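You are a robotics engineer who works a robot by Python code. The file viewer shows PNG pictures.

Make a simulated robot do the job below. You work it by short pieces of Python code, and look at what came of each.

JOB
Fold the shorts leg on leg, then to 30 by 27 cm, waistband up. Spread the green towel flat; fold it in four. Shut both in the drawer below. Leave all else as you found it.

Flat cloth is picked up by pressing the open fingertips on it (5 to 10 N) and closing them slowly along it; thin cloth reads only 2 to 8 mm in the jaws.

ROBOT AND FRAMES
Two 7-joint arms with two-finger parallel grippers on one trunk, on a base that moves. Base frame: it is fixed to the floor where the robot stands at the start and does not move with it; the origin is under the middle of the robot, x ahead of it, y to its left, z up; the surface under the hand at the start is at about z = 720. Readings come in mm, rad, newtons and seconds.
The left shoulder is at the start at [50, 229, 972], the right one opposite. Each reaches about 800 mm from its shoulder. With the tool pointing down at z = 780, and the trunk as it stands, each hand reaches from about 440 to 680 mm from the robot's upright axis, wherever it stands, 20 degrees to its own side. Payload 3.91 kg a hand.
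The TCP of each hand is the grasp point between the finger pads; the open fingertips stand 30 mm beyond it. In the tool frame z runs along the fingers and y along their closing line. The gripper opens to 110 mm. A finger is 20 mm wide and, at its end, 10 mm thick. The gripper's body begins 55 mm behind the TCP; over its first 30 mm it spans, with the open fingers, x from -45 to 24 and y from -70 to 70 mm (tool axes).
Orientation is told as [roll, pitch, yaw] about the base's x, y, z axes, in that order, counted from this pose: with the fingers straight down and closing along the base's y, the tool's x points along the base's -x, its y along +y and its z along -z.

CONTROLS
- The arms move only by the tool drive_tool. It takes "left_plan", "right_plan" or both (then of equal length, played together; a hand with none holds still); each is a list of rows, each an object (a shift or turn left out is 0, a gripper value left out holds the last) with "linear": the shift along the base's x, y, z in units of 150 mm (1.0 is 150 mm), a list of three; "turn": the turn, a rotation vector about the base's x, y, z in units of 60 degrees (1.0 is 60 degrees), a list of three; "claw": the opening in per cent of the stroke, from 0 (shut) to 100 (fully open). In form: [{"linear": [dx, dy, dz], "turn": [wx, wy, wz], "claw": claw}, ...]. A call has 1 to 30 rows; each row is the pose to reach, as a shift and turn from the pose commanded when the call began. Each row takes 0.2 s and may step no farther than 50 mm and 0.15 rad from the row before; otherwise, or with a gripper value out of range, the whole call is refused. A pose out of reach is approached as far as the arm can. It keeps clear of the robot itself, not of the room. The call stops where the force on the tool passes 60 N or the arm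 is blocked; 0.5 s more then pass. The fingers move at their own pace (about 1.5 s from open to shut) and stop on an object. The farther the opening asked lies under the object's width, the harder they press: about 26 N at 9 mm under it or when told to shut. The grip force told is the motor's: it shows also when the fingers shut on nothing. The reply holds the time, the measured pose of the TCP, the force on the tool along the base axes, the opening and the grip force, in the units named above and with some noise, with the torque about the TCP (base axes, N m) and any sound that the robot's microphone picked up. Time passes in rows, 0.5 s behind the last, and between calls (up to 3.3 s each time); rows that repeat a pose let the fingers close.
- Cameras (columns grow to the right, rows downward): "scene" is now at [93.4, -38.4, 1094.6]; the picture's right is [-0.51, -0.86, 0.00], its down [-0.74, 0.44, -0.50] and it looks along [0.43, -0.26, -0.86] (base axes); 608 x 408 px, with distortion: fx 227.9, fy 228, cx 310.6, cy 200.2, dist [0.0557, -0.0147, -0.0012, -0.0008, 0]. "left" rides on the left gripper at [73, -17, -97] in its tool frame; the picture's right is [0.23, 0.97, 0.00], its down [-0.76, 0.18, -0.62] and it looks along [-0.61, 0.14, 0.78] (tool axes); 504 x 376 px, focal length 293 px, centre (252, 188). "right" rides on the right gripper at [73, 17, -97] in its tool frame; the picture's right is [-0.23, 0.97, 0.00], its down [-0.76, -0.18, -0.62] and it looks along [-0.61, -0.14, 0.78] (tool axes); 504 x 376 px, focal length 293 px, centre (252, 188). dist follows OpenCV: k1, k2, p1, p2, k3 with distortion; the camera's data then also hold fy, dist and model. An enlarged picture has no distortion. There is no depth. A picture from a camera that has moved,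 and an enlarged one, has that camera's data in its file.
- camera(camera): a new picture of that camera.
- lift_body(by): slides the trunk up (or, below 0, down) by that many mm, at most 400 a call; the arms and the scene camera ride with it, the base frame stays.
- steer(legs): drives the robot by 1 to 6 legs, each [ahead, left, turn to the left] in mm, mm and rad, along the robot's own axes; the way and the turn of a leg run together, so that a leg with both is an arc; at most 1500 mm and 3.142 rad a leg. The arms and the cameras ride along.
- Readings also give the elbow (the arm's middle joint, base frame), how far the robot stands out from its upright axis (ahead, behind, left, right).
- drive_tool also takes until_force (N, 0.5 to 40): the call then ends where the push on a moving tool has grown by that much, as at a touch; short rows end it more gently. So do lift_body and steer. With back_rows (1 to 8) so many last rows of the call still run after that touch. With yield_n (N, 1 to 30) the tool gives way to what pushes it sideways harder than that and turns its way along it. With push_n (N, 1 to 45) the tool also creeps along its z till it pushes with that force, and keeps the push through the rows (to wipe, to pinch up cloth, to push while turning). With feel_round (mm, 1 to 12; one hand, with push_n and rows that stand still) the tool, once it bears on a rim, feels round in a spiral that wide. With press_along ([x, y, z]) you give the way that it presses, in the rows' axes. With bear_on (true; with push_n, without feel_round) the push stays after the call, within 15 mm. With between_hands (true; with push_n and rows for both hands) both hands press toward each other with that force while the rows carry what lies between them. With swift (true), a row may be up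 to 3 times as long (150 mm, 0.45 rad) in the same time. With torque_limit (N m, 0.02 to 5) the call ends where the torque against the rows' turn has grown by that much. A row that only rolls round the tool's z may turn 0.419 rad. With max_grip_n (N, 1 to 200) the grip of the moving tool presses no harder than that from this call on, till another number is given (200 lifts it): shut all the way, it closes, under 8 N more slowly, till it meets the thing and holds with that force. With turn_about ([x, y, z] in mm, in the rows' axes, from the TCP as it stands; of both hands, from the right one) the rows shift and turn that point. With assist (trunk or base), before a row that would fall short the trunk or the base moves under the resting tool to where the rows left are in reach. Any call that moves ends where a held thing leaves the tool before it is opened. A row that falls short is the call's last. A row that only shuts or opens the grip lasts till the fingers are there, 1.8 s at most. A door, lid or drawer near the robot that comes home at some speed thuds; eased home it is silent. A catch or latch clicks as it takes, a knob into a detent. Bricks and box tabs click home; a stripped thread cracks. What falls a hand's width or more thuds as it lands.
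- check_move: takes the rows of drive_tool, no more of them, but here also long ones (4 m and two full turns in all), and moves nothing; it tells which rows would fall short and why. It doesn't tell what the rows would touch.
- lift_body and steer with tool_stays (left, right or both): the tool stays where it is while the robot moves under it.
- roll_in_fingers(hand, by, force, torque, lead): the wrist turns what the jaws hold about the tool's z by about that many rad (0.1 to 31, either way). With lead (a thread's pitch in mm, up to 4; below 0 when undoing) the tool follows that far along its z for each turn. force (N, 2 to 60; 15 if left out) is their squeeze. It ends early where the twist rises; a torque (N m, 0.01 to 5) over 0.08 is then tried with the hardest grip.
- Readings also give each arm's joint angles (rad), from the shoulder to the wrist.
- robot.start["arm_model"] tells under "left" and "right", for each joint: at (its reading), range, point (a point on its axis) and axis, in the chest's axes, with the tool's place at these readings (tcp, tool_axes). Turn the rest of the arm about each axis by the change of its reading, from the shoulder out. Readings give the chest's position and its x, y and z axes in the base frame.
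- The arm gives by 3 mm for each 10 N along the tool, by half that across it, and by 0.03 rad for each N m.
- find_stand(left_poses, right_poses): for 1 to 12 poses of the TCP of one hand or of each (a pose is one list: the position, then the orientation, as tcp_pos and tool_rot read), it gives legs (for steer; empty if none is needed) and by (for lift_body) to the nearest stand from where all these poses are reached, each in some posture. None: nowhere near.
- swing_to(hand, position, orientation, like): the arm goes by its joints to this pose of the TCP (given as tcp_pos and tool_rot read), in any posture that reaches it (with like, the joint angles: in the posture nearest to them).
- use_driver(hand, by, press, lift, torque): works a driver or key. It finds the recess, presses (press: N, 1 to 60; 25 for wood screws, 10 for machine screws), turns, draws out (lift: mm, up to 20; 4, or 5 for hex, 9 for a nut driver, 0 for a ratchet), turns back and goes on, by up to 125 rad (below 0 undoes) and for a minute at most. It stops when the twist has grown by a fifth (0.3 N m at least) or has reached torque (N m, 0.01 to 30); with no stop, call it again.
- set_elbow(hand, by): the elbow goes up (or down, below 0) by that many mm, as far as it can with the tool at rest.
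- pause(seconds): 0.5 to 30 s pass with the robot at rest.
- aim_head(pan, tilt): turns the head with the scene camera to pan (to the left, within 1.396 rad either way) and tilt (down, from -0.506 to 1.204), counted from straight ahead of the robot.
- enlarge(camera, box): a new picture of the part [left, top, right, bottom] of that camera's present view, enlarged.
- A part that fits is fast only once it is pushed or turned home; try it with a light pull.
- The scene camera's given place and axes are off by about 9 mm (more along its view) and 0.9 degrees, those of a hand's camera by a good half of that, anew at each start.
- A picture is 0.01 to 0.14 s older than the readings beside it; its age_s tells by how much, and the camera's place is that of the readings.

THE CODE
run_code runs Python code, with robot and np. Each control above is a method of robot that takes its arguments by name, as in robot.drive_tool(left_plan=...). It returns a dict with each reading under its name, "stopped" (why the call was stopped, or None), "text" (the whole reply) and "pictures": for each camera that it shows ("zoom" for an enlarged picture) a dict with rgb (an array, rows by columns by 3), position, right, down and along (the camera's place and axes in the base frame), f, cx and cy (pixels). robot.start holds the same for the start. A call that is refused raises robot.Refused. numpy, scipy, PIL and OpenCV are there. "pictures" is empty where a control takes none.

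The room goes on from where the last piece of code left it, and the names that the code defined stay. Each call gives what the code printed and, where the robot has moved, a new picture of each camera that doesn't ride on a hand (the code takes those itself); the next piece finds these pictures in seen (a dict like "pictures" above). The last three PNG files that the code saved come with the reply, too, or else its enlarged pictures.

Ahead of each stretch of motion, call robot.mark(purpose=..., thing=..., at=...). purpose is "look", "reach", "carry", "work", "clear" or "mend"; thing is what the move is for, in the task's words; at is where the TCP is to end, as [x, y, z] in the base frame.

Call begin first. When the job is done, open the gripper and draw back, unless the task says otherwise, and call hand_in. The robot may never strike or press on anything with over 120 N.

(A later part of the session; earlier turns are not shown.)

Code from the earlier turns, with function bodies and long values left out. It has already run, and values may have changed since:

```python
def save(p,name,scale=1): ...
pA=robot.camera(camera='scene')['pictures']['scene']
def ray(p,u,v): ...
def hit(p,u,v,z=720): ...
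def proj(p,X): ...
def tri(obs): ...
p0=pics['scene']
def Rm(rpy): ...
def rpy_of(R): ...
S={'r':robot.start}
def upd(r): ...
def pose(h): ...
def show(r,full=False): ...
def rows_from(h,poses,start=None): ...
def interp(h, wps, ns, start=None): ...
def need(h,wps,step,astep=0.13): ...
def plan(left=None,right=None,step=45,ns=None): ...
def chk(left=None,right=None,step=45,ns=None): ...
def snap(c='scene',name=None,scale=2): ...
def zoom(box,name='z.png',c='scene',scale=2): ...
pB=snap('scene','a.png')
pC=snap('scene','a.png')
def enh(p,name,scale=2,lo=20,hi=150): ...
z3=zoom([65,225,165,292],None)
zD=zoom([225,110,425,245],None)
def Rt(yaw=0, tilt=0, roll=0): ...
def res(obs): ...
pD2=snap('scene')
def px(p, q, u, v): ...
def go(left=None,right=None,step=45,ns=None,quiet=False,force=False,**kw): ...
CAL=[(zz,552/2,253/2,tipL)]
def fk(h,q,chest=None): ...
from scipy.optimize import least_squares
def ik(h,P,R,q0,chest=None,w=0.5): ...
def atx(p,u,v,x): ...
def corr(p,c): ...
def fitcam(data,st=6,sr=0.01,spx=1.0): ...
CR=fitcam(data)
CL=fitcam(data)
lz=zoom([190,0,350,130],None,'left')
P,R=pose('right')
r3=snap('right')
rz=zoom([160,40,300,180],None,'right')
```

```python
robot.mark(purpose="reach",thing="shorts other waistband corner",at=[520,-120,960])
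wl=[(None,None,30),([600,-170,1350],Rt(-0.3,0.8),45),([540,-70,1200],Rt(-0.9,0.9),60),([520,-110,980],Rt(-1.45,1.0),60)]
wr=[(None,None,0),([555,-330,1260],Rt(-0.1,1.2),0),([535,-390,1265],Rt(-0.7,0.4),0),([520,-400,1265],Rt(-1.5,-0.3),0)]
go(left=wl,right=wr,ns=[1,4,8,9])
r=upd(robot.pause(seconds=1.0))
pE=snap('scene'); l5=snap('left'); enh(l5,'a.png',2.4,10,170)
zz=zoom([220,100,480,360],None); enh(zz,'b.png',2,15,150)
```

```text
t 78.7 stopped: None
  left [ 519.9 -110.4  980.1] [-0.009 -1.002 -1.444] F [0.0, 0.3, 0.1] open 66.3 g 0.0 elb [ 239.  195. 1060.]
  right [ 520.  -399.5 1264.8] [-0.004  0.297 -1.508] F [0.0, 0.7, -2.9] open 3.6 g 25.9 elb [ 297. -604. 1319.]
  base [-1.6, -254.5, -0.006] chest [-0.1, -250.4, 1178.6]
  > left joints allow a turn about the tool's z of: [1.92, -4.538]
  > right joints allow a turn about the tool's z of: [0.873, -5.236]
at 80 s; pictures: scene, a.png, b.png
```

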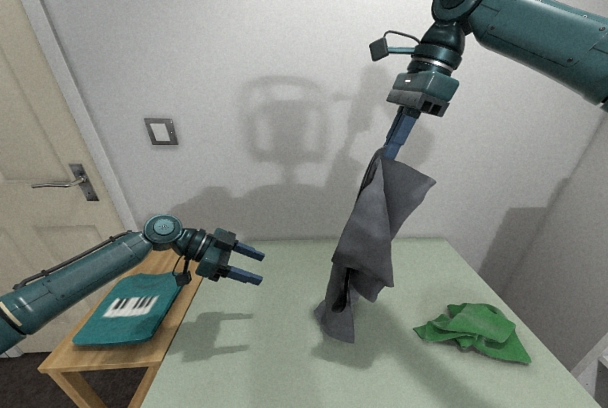

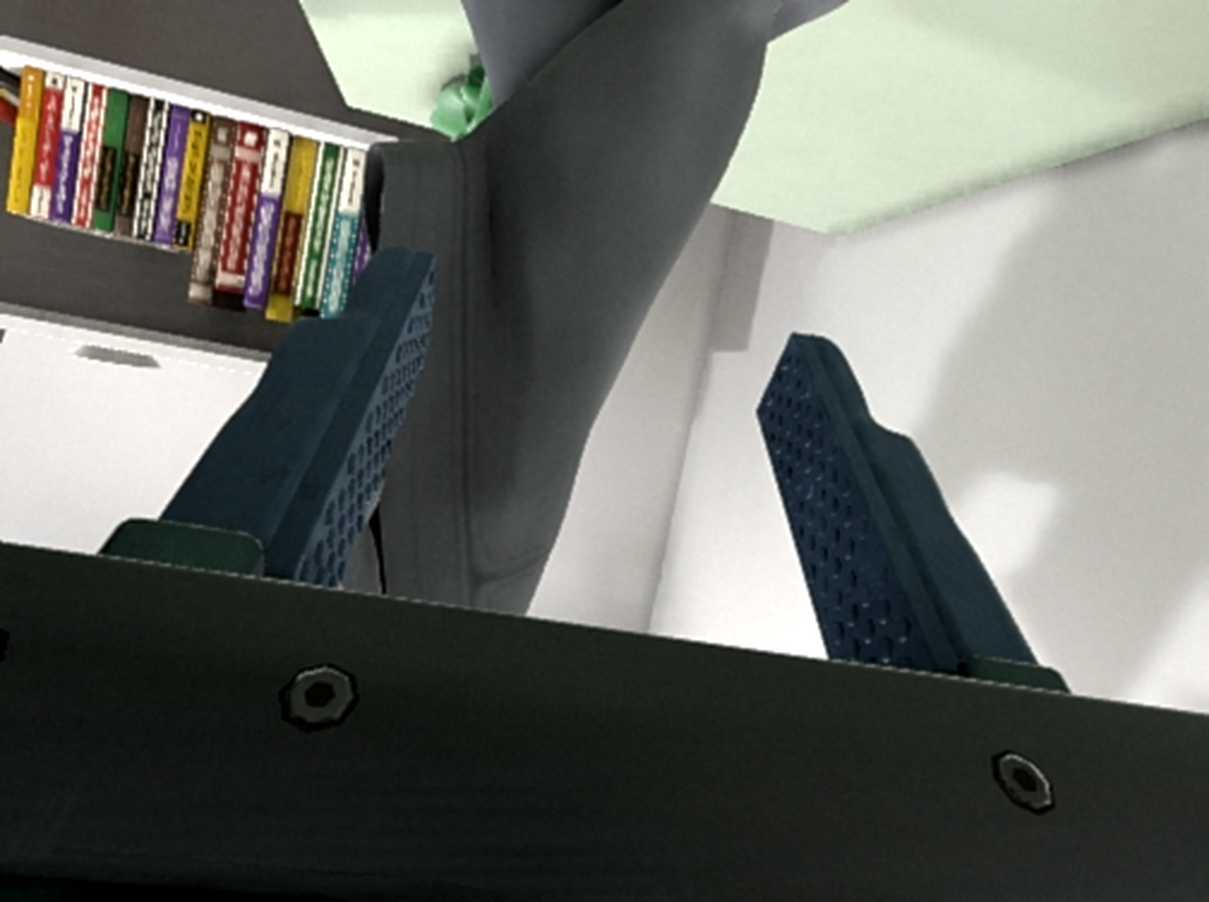

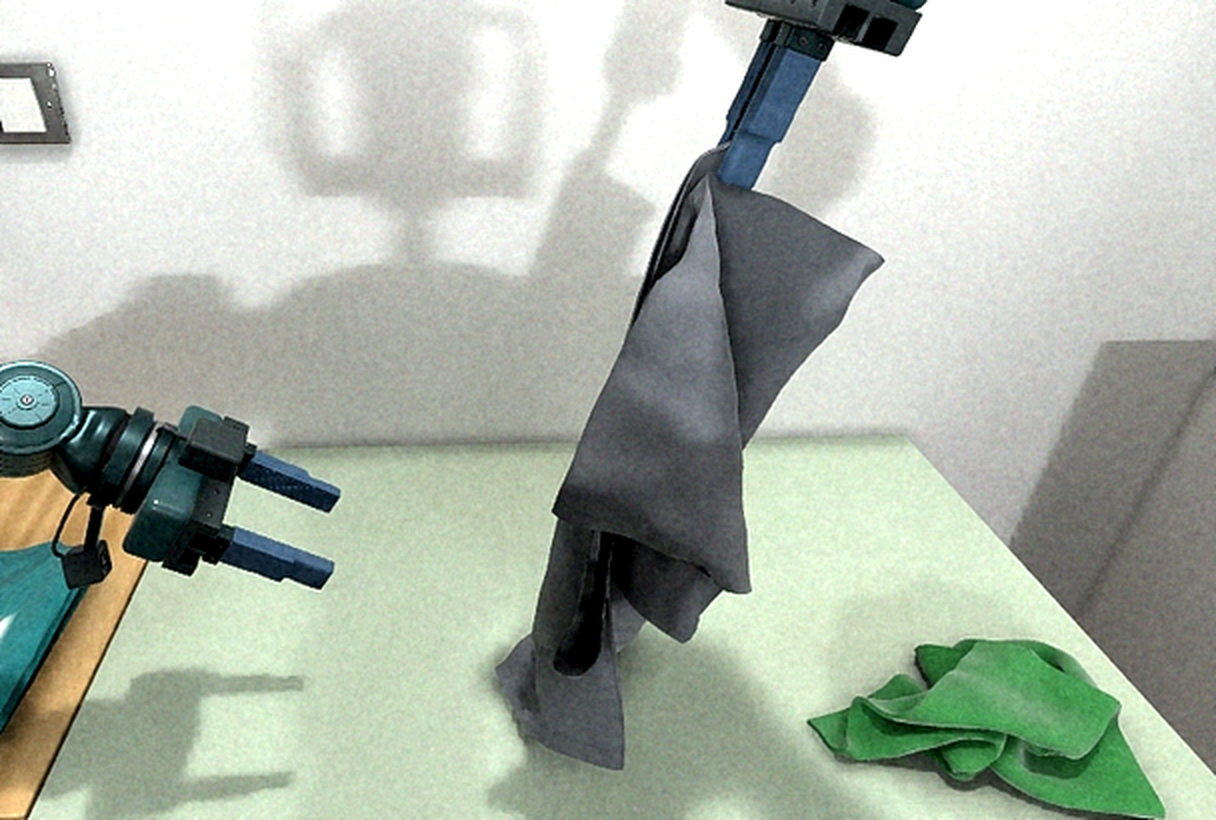

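```python
z1=zoom([350,125,450,205],None); enh(z1,'a.png',2,15,130)
rz=zoom([150,40,330,200],None,'right'); enh(rz,'b.png',2.4,3,140)
z2=zoom([295,240,415,350],None); enh(z2,'c.png',2,10,110)
```

```text
at 80 s; pictures: a.png, b.png, c.png
```

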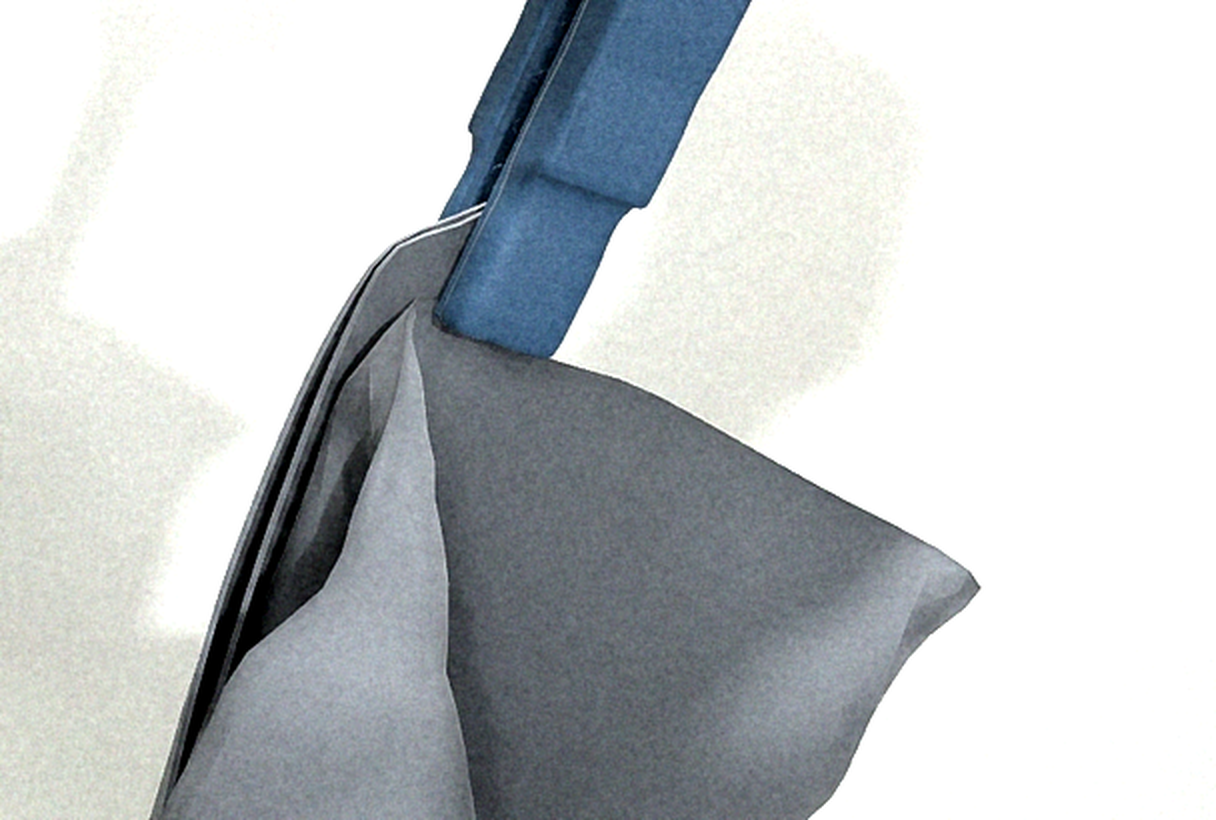

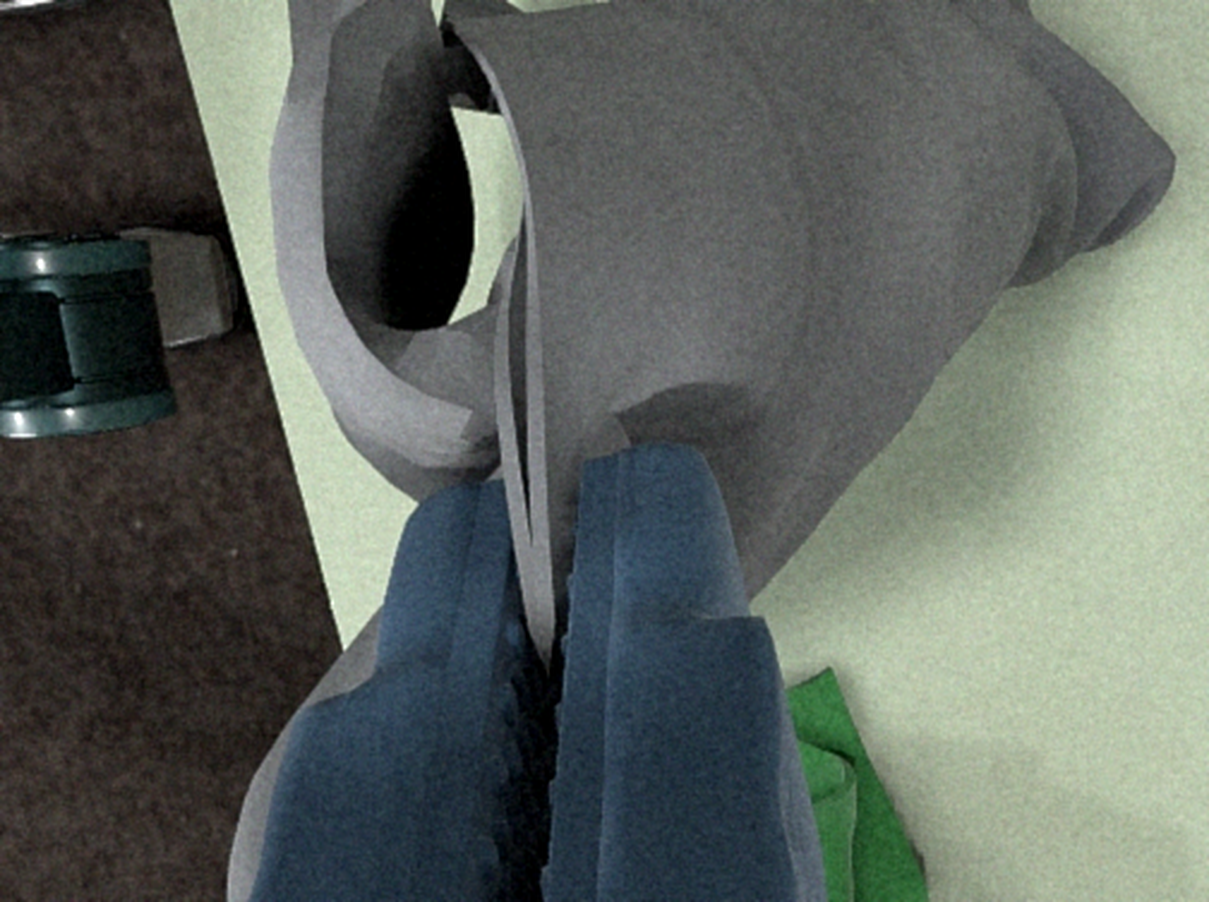

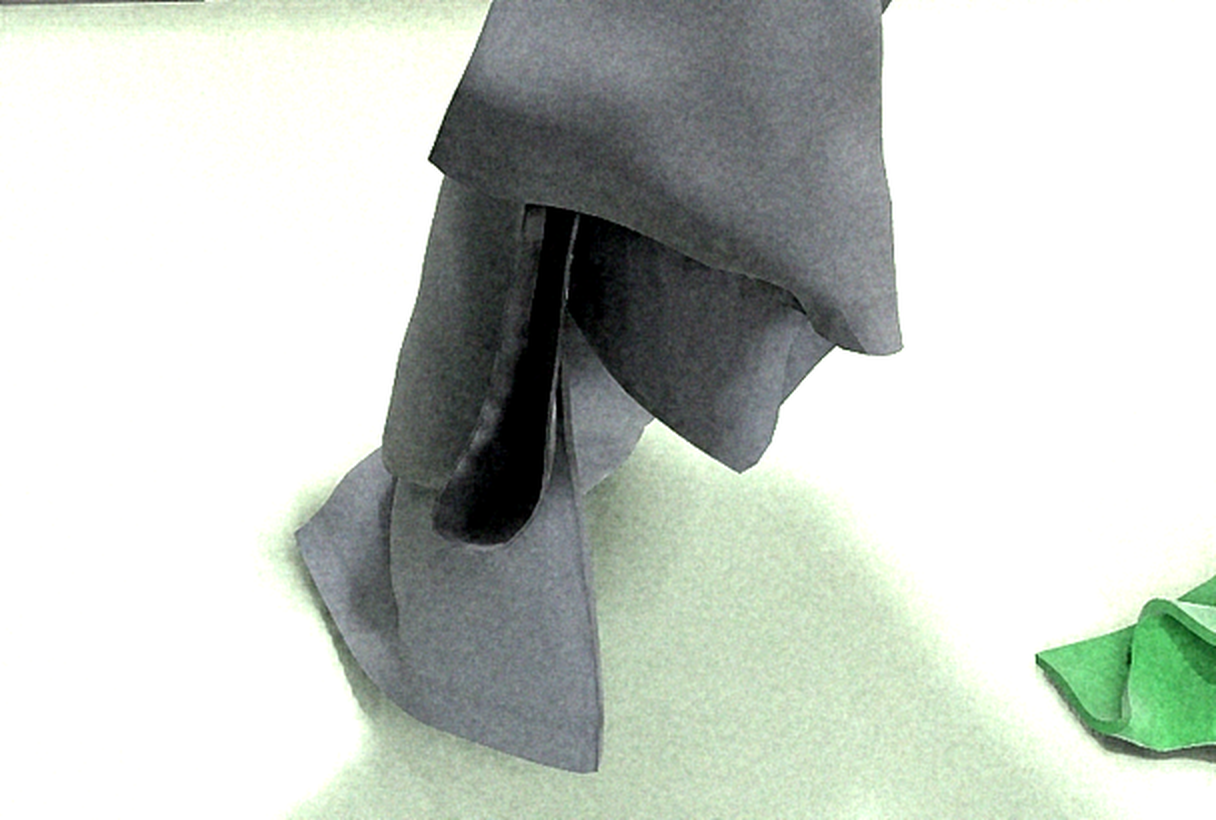

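```python
r5=snap('right'); enh(r5,'a.png',2.4,3,140)
l5=snap('left'); l5c=corr(l5,CL)
lz=zoom([130,20,290,150],None,'left'); enh(lz,'b.png',2.4,3,140)
PR,RR=pose('right'); PL,RL=pose('left')
CAL.append((z1,495/2,340/2,PR+RR@[0,-7,30]))
print(proj(z1,PR+RR@[0,-7,30])*2,proj(z1,PR+RR@[0,7,30])*2)
print(proj(zz,PL+RL@[0,-38,30])*2,proj(zz,PL+RL@[0,38,30])*2)
```

```text
[[548.11284848 282.20573401]] [[516.5565715  258.04537672]]
[[321.62041835 571.54157967]] [[328.79761934 494.63370689]]
at 80 s; pictures: a.png, b.png
```

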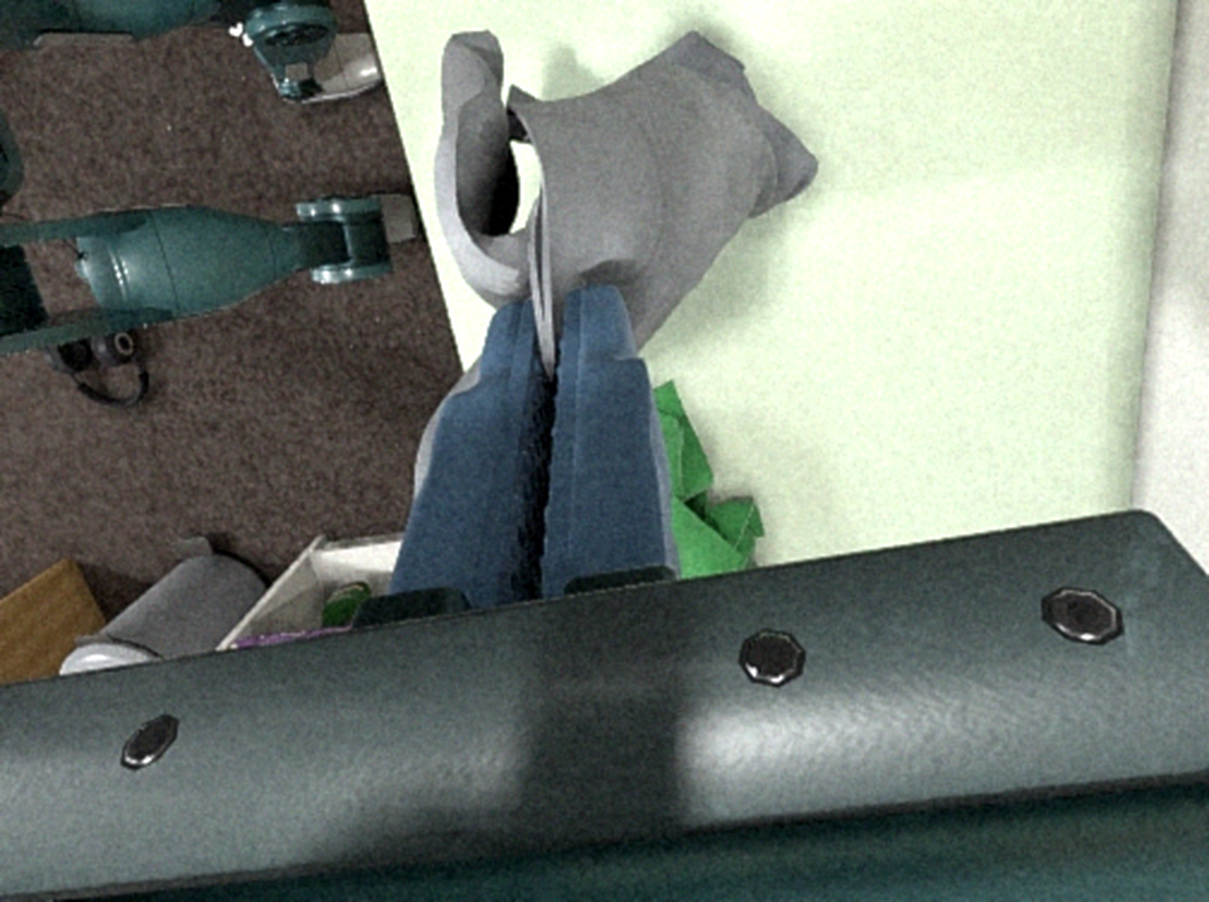

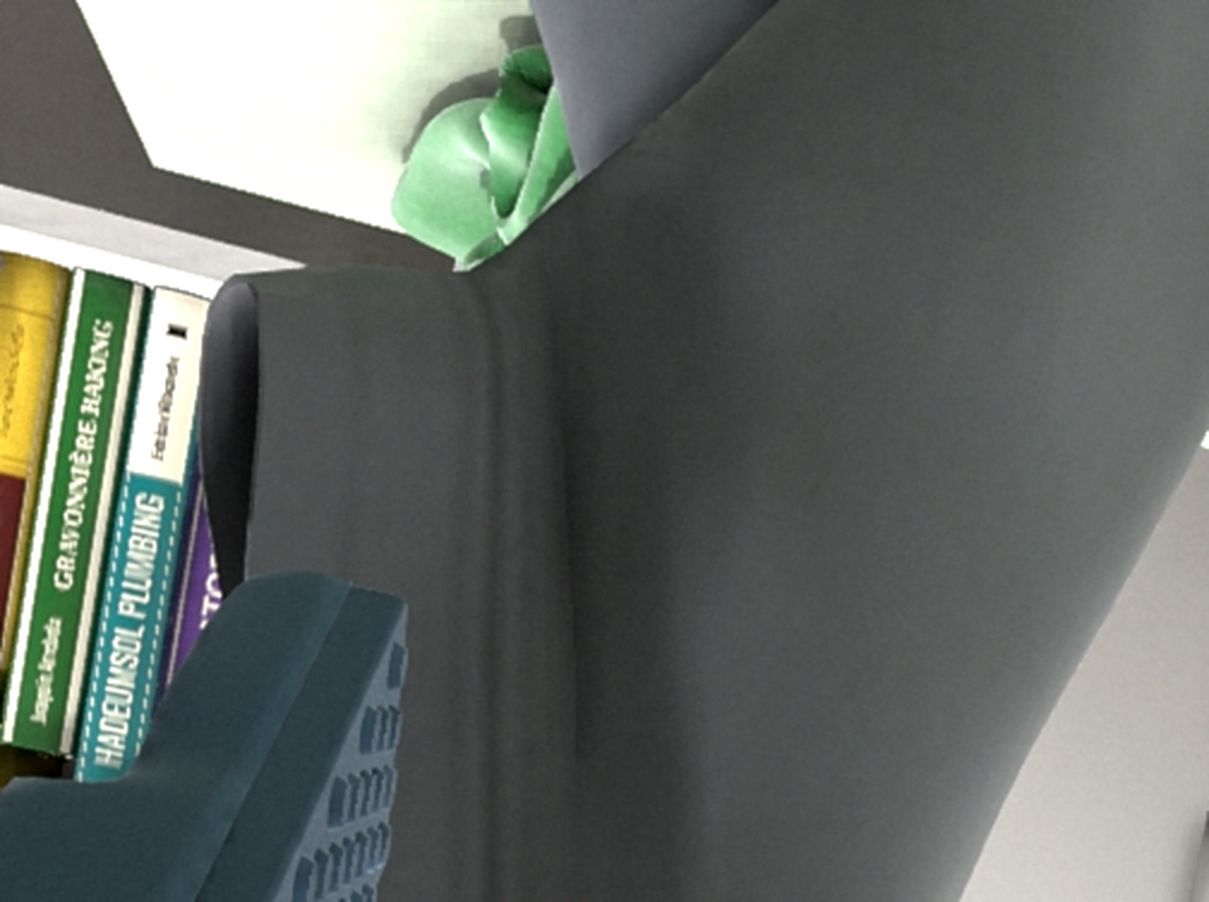

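```python
print(zz['along'],pE['along'],zz['cx'],zz['f'])
print('headphones',hit(r5,100/2.4,360/2.4,30).round(),'foot R',hit(r5,415/2.4,215/2.4,30).round(),'foot L',hit(r5,380/2.4,70/2.4,30).round(),'bin',hit(r5,200/2.4,545/2.4,0).round())
CAL=[CAL[0],(z1,495/2,340/2,PR+RR@[0,-12,30]),(zz,329/2,573/2,PL+RL@[0,-38,30]),(zz,336/2,497/2,PL+RL@[0,38,30])]
OBS={'BL':[(p0,204/2,151/2),(pB,836/2,296/2),(pD2,204,122),(pE,219,243)],
     'BR':[(pA,541/2,207/2),(pC,562/2,259/2),(pD2,470,119),(pE,444,238)],
     'FR':[(p0,1034/2,149/2),(pA,776/2,277/2),(pC,802/2,376/2)],
     'FL':[(pB,686/2,572/2),(pD2,114,281)],
     'W':[(zD,252/2,357/2),(z3,138/2,432/2)]}
def f(x):
    c=dict(t=x[:3],r=x[3:6]); out=[]
    for p,u,v,X in CAL: out.append((proj(corr(p,c),X)[0]-[u,v])/p['f']*np.linalg.norm(X-p['position'])/3)
    for i,k in enumerate(['BL','BR','FR','FL']):
        for p,u,v in OBS[k]: out.append((proj(corr(p,c),[x[6+2*i],x[7+2*i],719.3])[0]-[u,v])/0.7)
    for p,u,v in OBS['W']:
        X=np.array([635,-119,725.6]); out.append((proj(corr(p,c),X)[0]-[u,v])/p['f']*np.linalg.norm(X-p['position'])/4)
    out.append(x[:3]/10); out.append(x[3:6]/0.016)
    return np.concatenate(out)
s=least_squares(f,np.r_[np.zeros(6),890,130,890,-820,330,-820,310,110]); print(s.x.round(4)); print(s.fun.round(1))
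CS=dict(t=s.x[:3],r=s.x[3:6])
print(res([(corr(lz,CL),235/2.4,277/2.4),(corr(z2,CS),485/2,546/2)]))
print(res([(corr(lz,CL),235/2.4,277/2.4),(corr(r5,CR),512/2.4,88/2.4)]))
```

```text
[ 0.8778 -0.0012 -0.479 ] [ 0.8778 -0.0012 -0.479 ] 243.1 365.8
headphones [-656. -545.   30.] foot R [  78. -367.   30.] foot L [  78. -125.   30.] bin [ -630. -1006.     0.]
[-4.579400e+00  2.644400e+00 -2.332030e+01  1.630000e-02  5.800000e-03
 -8.100000e-03  9.261434e+02  1.460103e+02  9.711053e+02 -8.677905e+02
  3.497162e+02 -8.852751e+02  3.051274e+02  1.131601e+02]
[-0.1 -0.5  1.6  0.6 -0.2 -1.1 -0.4 -0.3 -1.4  1.1 -0.8 -0.1  2.4  1.9
  1.2 -0.9  1.  -1.3  1.  -0.9 -1.8  0.9  0.1 -0.3  0.7 -0.5  0.5  0.
 -1.1  0.4  0.6  0.2 -0.6 -0.3 -0.6 -0.  -1.  -0.1 -0.5  0.3 -2.3  1.
  0.4 -0.5]
(array([ 455.6, -315.3,  894. ]), [array([-1.5, -1.9]), array([ 0.2, -1.3])])
(array([ 457.7, -306.2,  896.6]), [array([1.8, 0.3]), array([-0.4,  0. ])])
at 80 s; pictures: none, as the robot has not moved
```

```python
def cs(p): return corr(p,CS)
def cl(p): return corr(p,CL)
def cr(p): return corr(p,CR)
robot.mark(purpose="reach",thing="shorts other waistband corner",at=[455,-311,908])
go(left=[([420,-190,950],Rt(-0.9,1.15),55),([392,-285,925],Rt(-0.35,1.25),50)],ns=[4,5])
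l6=snap('left'); enh(l6,'a.png',2.4,3,140)
z2=zoom([285,240,405,350],None); enh(z2,'c.png',2,10,110)
print(proj(cl(l6),[456,-311,895])*2.4)
```

```text
t 82.9 stopped: None
  left [ 392.4 -284.7  925. ] [ 0.    -1.249 -0.348] F [0.2, 0.4, 0.2] open 55.2 g 0.1 elb [ 83.  18. 872.]
  right [ 519.9 -399.4 1265. ] [-0.003  0.295 -1.506] F [0.0, 0.6, -2.7] open 3.6 g 25.8 elb [ 297. -604. 1319.]
  base [-1.6, -254.5, -0.006] chest [-0.1, -250.4, 1178.3]
  > left joints allow a turn about the tool's z of: [5.76, 0.0]
[[603.72453898 220.24643627]]
at 83 s; pictures: scene, a.png, c.png
```

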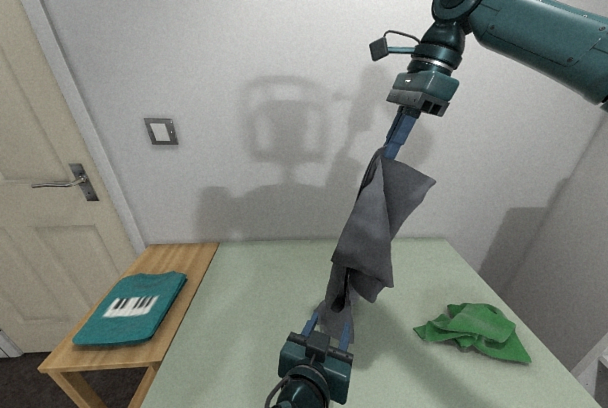

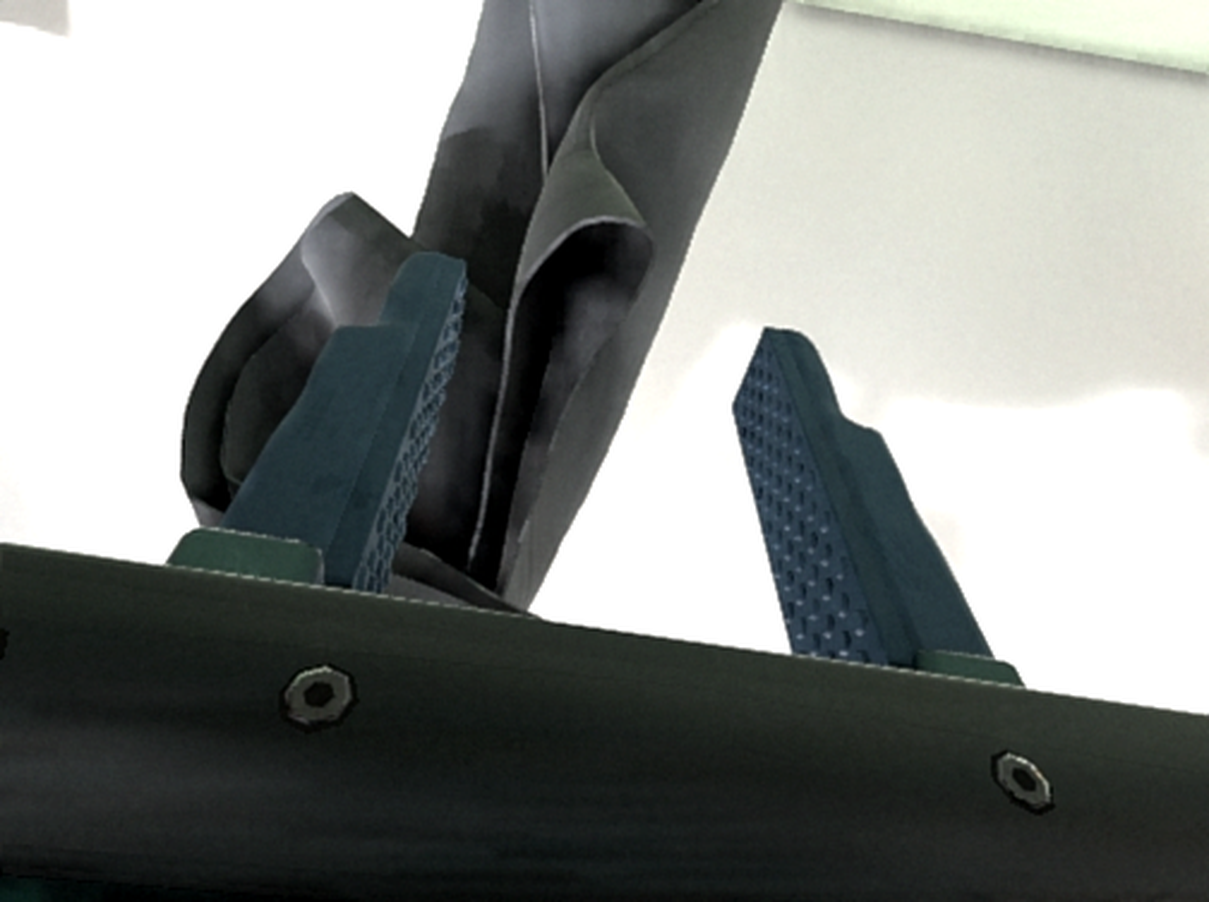

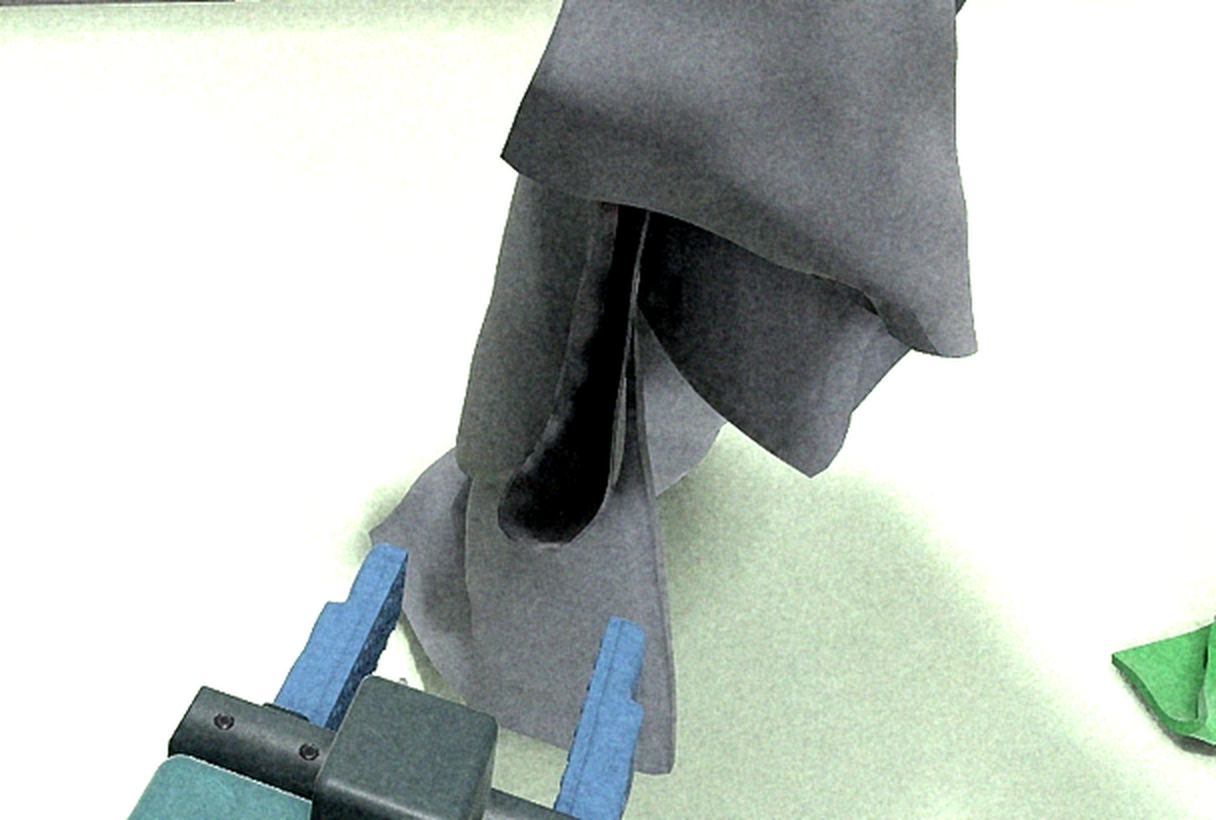

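```python
print(S['r']['left_joint angles'])
print(res([(cl(lz),235/2.4,277/2.4),(cl(l6),600/2.4,219/2.4)]))
g=([453,-311,912],Rt(-0.3,1.25),45)
chk(left=[g])
chk(left=[g,([480,-200,1050],Rt(-0.7,0.9),0),([520,-50,1265],Rt(-1.57,0.4),0)])
chk(left=[g,([480,-200,1050],Rt(-0.4,0.6),0),([520,-50,1265],Rt(-1.57,0.4),0)])
```

```text
[0.068, 0.18, -0.974, 2.14, -0.625, -1.033, 0.749]
(array([ 456.5, -312.1,  895.1]), [array([ 0.1, -0.4]), array([-0.1,  0.2])])
every row is in reach
every row is in reach
every row is in reach
at 83 s; pictures: scene
```

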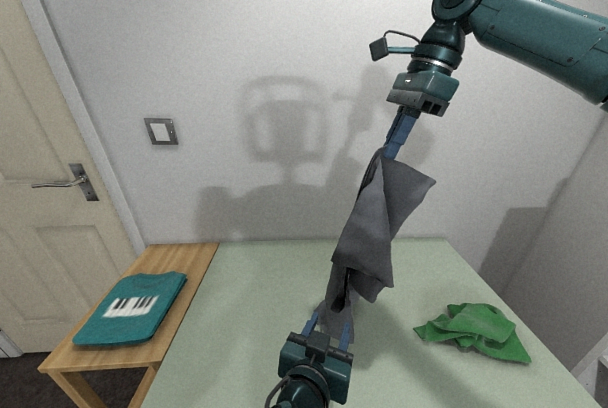

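```python
go(left=[([425,-304,920],Rt(-0.25,1.25),44),([452,-312,915],Rt(-0.25,1.25),42)],ns=[2,2])
l7=snap('left'); enh(l7,'a.png',2.4,3,140)
z2=zoom([285,240,405,350],None); enh(z2,'c.png',2,10,110)
```

```text
t 84.3 stopped: None
  left [ 452.4 -312.2  915.2] [ 0.    -1.249 -0.255] F [0.2, 0.4, -0.1] open 45.3 g 0.1 elb [126. -27. 877.]
  right [ 519.8 -399.6 1265. ] [-0.003  0.295 -1.506] F [-0.5, 0.4, -2.5] open 3.6 g 25.7 elb [ 297. -604. 1318.]
  base [-1.6, -254.5, -0.006] chest [-0.2, -250.5, 1178.2]
  > left joints allow a turn about the tool's z of: [5.585, 0.0]
at 84 s; pictures: scene, a.png, c.png
```

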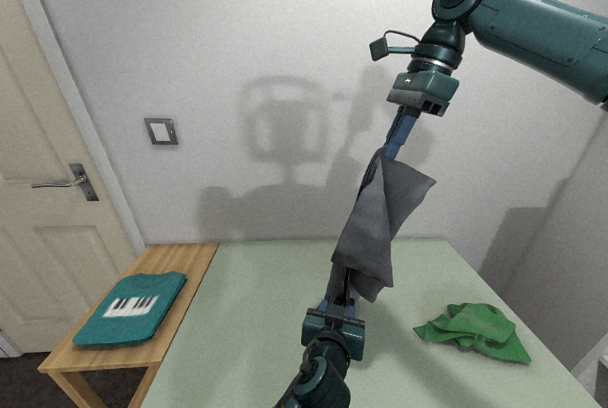

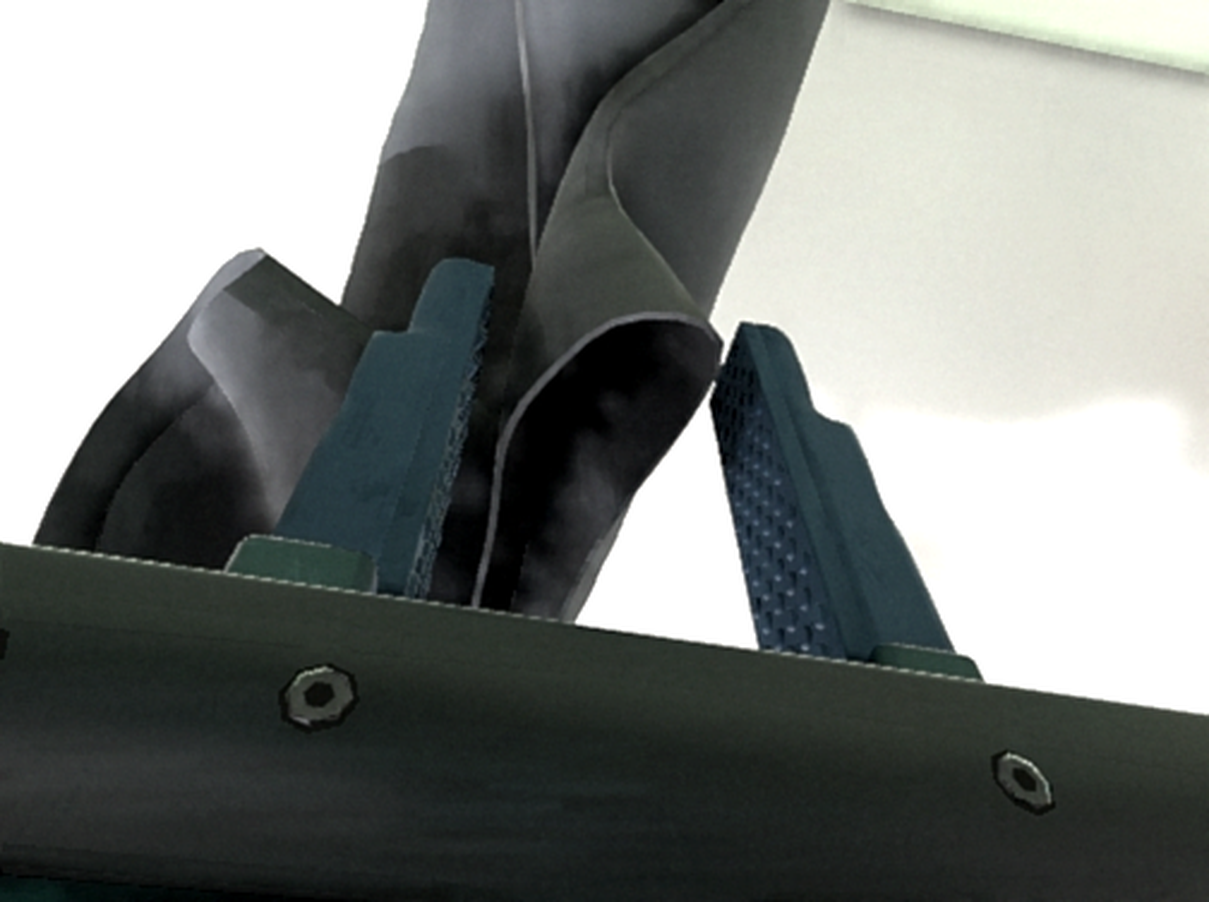

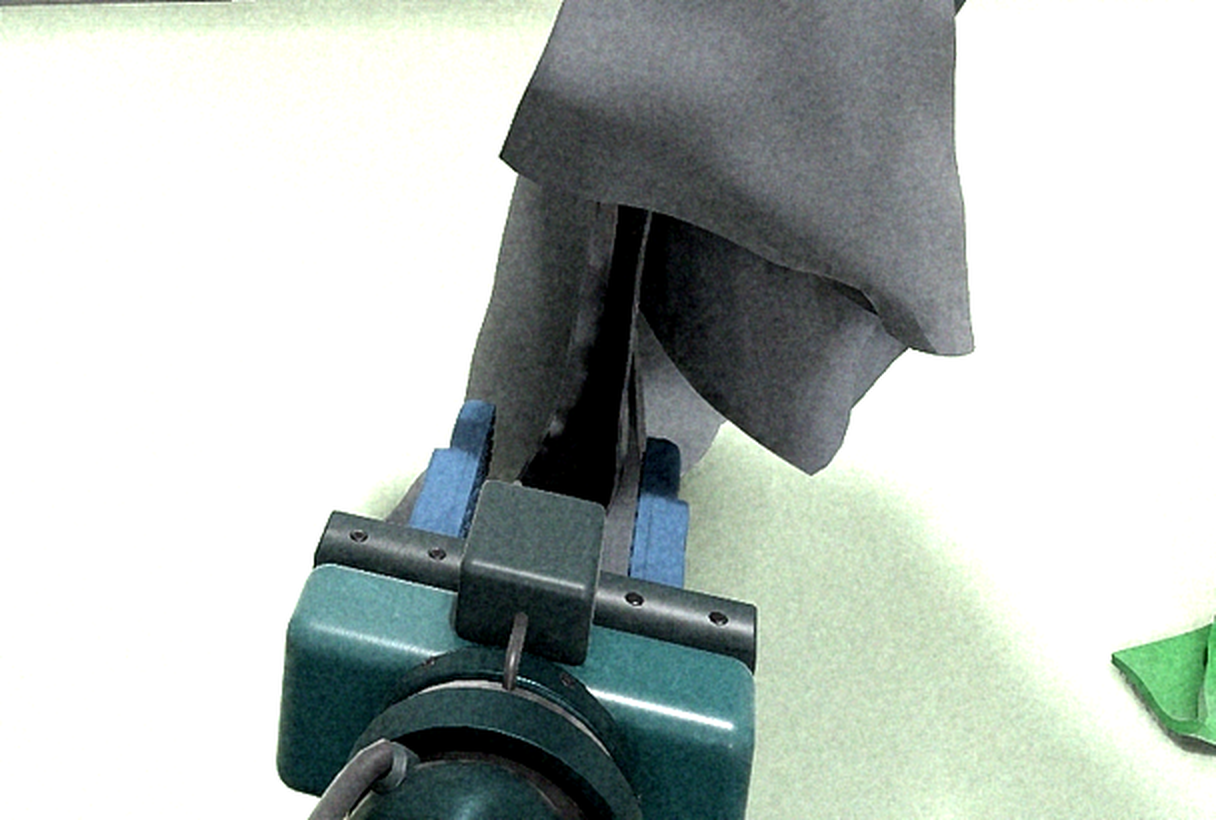

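```python
go(left=[(None,None,0)],ns=[1])
robot.mark(purpose="work",thing="shorts",at=[520,-75,1275])
wl=[([465,-215,1010],Rt(-0.6,1.0),0),([495,-120,1140],Rt(-1.1,0.7),0),([520,-75,1275],Rt(-1.57,0.35),0)]
wr=[([520,-405,1270],None,0),([520,-410,1272],None,0),([520,-420,1275],Rt(-1.57,-0.3),0)]
go(left=wl,right=wr,ns=[5,5,6])
pE=snap('scene')
zz=zoom([170,110,470,370],None); enh(zz,'b.png',2,15,150)
```

```text
t 85.3 stopped: None
  left [ 452.  -312.2  914.9] [ 0.    -1.249 -0.255] F [0.2, 0.2, 0.2] open 3.3 g 25.7 elb [126. -27. 877.]
  right [ 519.8 -399.5 1264.9] [-0.003  0.295 -1.506] F [-0.4, 0.2, -2.8] open 3.6 g 26.1 elb [ 297. -604. 1318.]
  base [-1.6, -254.5, -0.006] chest [-0.1, -250.5, 1178.2]
  > left joints allow a turn about the tool's z of: [5.585, 0.0]
t 89.9 stopped: None
  left [ 520.1  -75.  1274.8] [ 0.    -0.349 -1.565] F [0.1, -0.3, -1.2] open 3.3 g 26.2 elb [ 317.  111. 1267.]
  right [ 519.3 -421.6 1274.8] [ 0.     0.304 -1.567] F [-0.2, 0.8, -1.5] open 3.6 g 25.7 elb [ 289. -616. 1320.]
  base [-1.6, -254.5, -0.006] chest [-0.2, -250.5, 1178.5]
  > left joints allow a turn about the tool's z of: [2.094, -3.84]
  > right joints allow a turn about the tool's z of: [0.873, -5.236]
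at 90 s; pictures: scene, b.png
```

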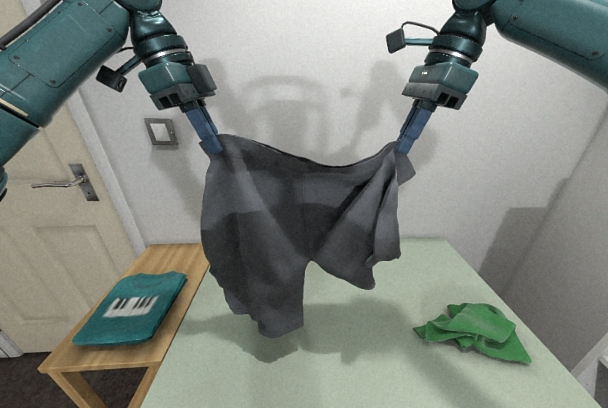

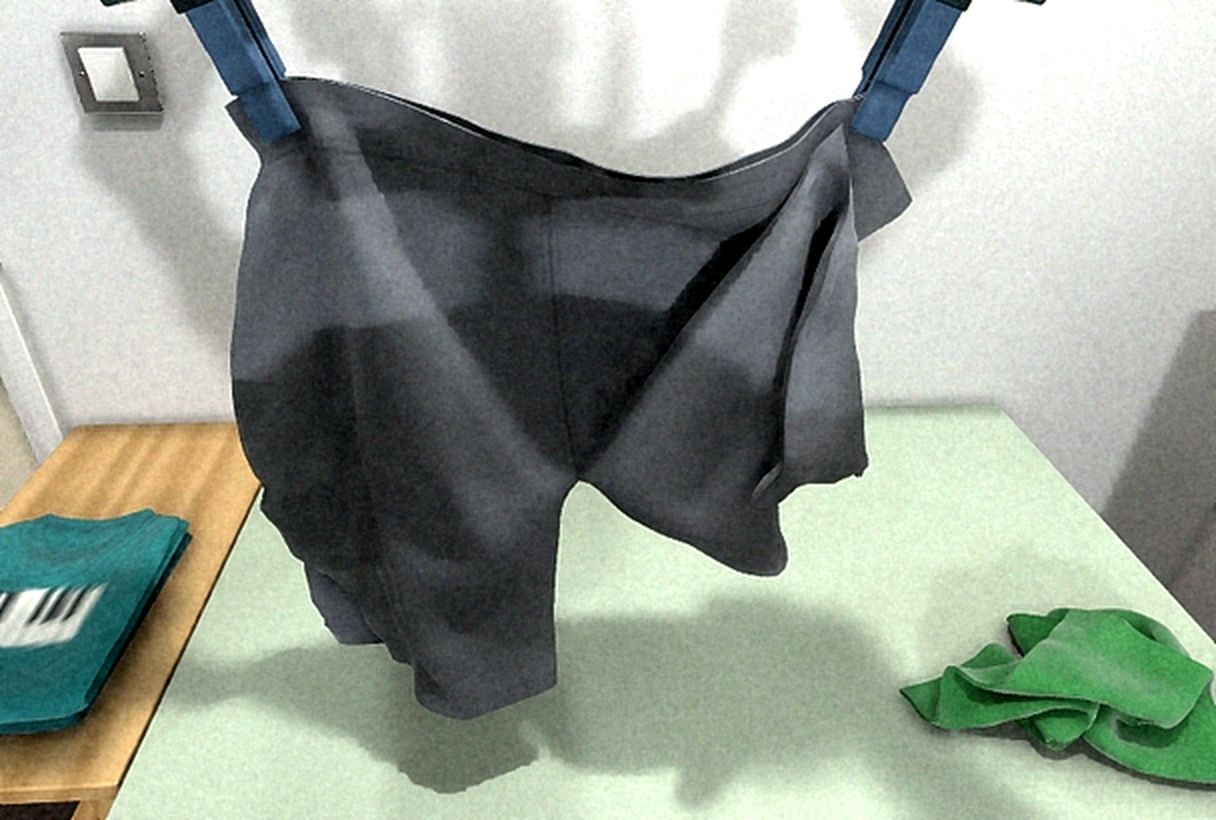

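```python
zc=cs(zz)
print([atx(zc,u/2,v/2,520).round() for u,v in [(232,100),(850,98),(550,160),(580,480),(555,685),(465,718),(340,642)]])
robot.mark(purpose="mend",thing="shorts waistband corner",at=[520,-275,925])
wl=[([520,-110,1280],None,0),([520,-150,1285],None,0)]
wr=[([520,-390,1090],Rt(-1.57,-0.8),0),([520,-285,930],Rt(-1.57,-1.25),0)]
go(left=wl,right=wr,ns=[6,7])
go(right=[(None,None,55),([520,-330,930],None,55)],ns=[1,3])
r=upd(robot.pause(seconds=1.0))
r6=snap('right'); enh(r6,'a.png',2.4,3,140)
zz=zoom([170,110,470,370],None); enh(zz,'b.png',2,15,150)
```

```text
[array([ 520.,  -55., 1262.]), array([ 520., -399., 1266.]), array([ 520., -232., 1229.]), array([ 520., -252.,  986.]), array([ 520., -232.,  749.]), array([ 520., -150.,  701.]), array([520., -51., 805.])]
t 93.6 stopped: None
  left [ 520.5 -151.  1281. ] [ 0.    -0.342 -1.566] F [0.2, -1.8, -12.0] open 3.3 g 25.6 elb [ 320.   71. 1301.]
  right [ 520.8 -283.   935.3] [ 0.021  1.274 -1.559] F [-0.9, 3.8, 10.1] open 3.6 g 25.7 elb [ 281. -640. 1048.]
  base [-1.6, -254.5, -0.006] chest [-0.4, -250.4, 1178.1]
  > left joints allow a turn about the tool's z of: [2.269, -3.84]
  > right joints allow a turn about the tool's z of: [1.571, -4.887]
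t 97.0 stopped: None
  left [ 520.3 -149.9 1284.9] [ 0.002 -0.349 -1.566] F [0.0, 0.1, -2.2] open 3.3 g 25.8 elb [ 319.   71. 1302.]
  right [ 519.7 -330.4  925.6] [ 0.     1.251 -1.571] F [-0.6, 1.6, 0.3] open 60.0 g 0.0 elb [ 265. -659. 1044.]
  base [-1.6, -254.5, -0.006] chest [-0.2, -250.3, 1177.0]
  > right joints allow a turn about the tool's z of: [1.571, -4.712]
at 99 s; pictures: scene, a.png, b.png
```

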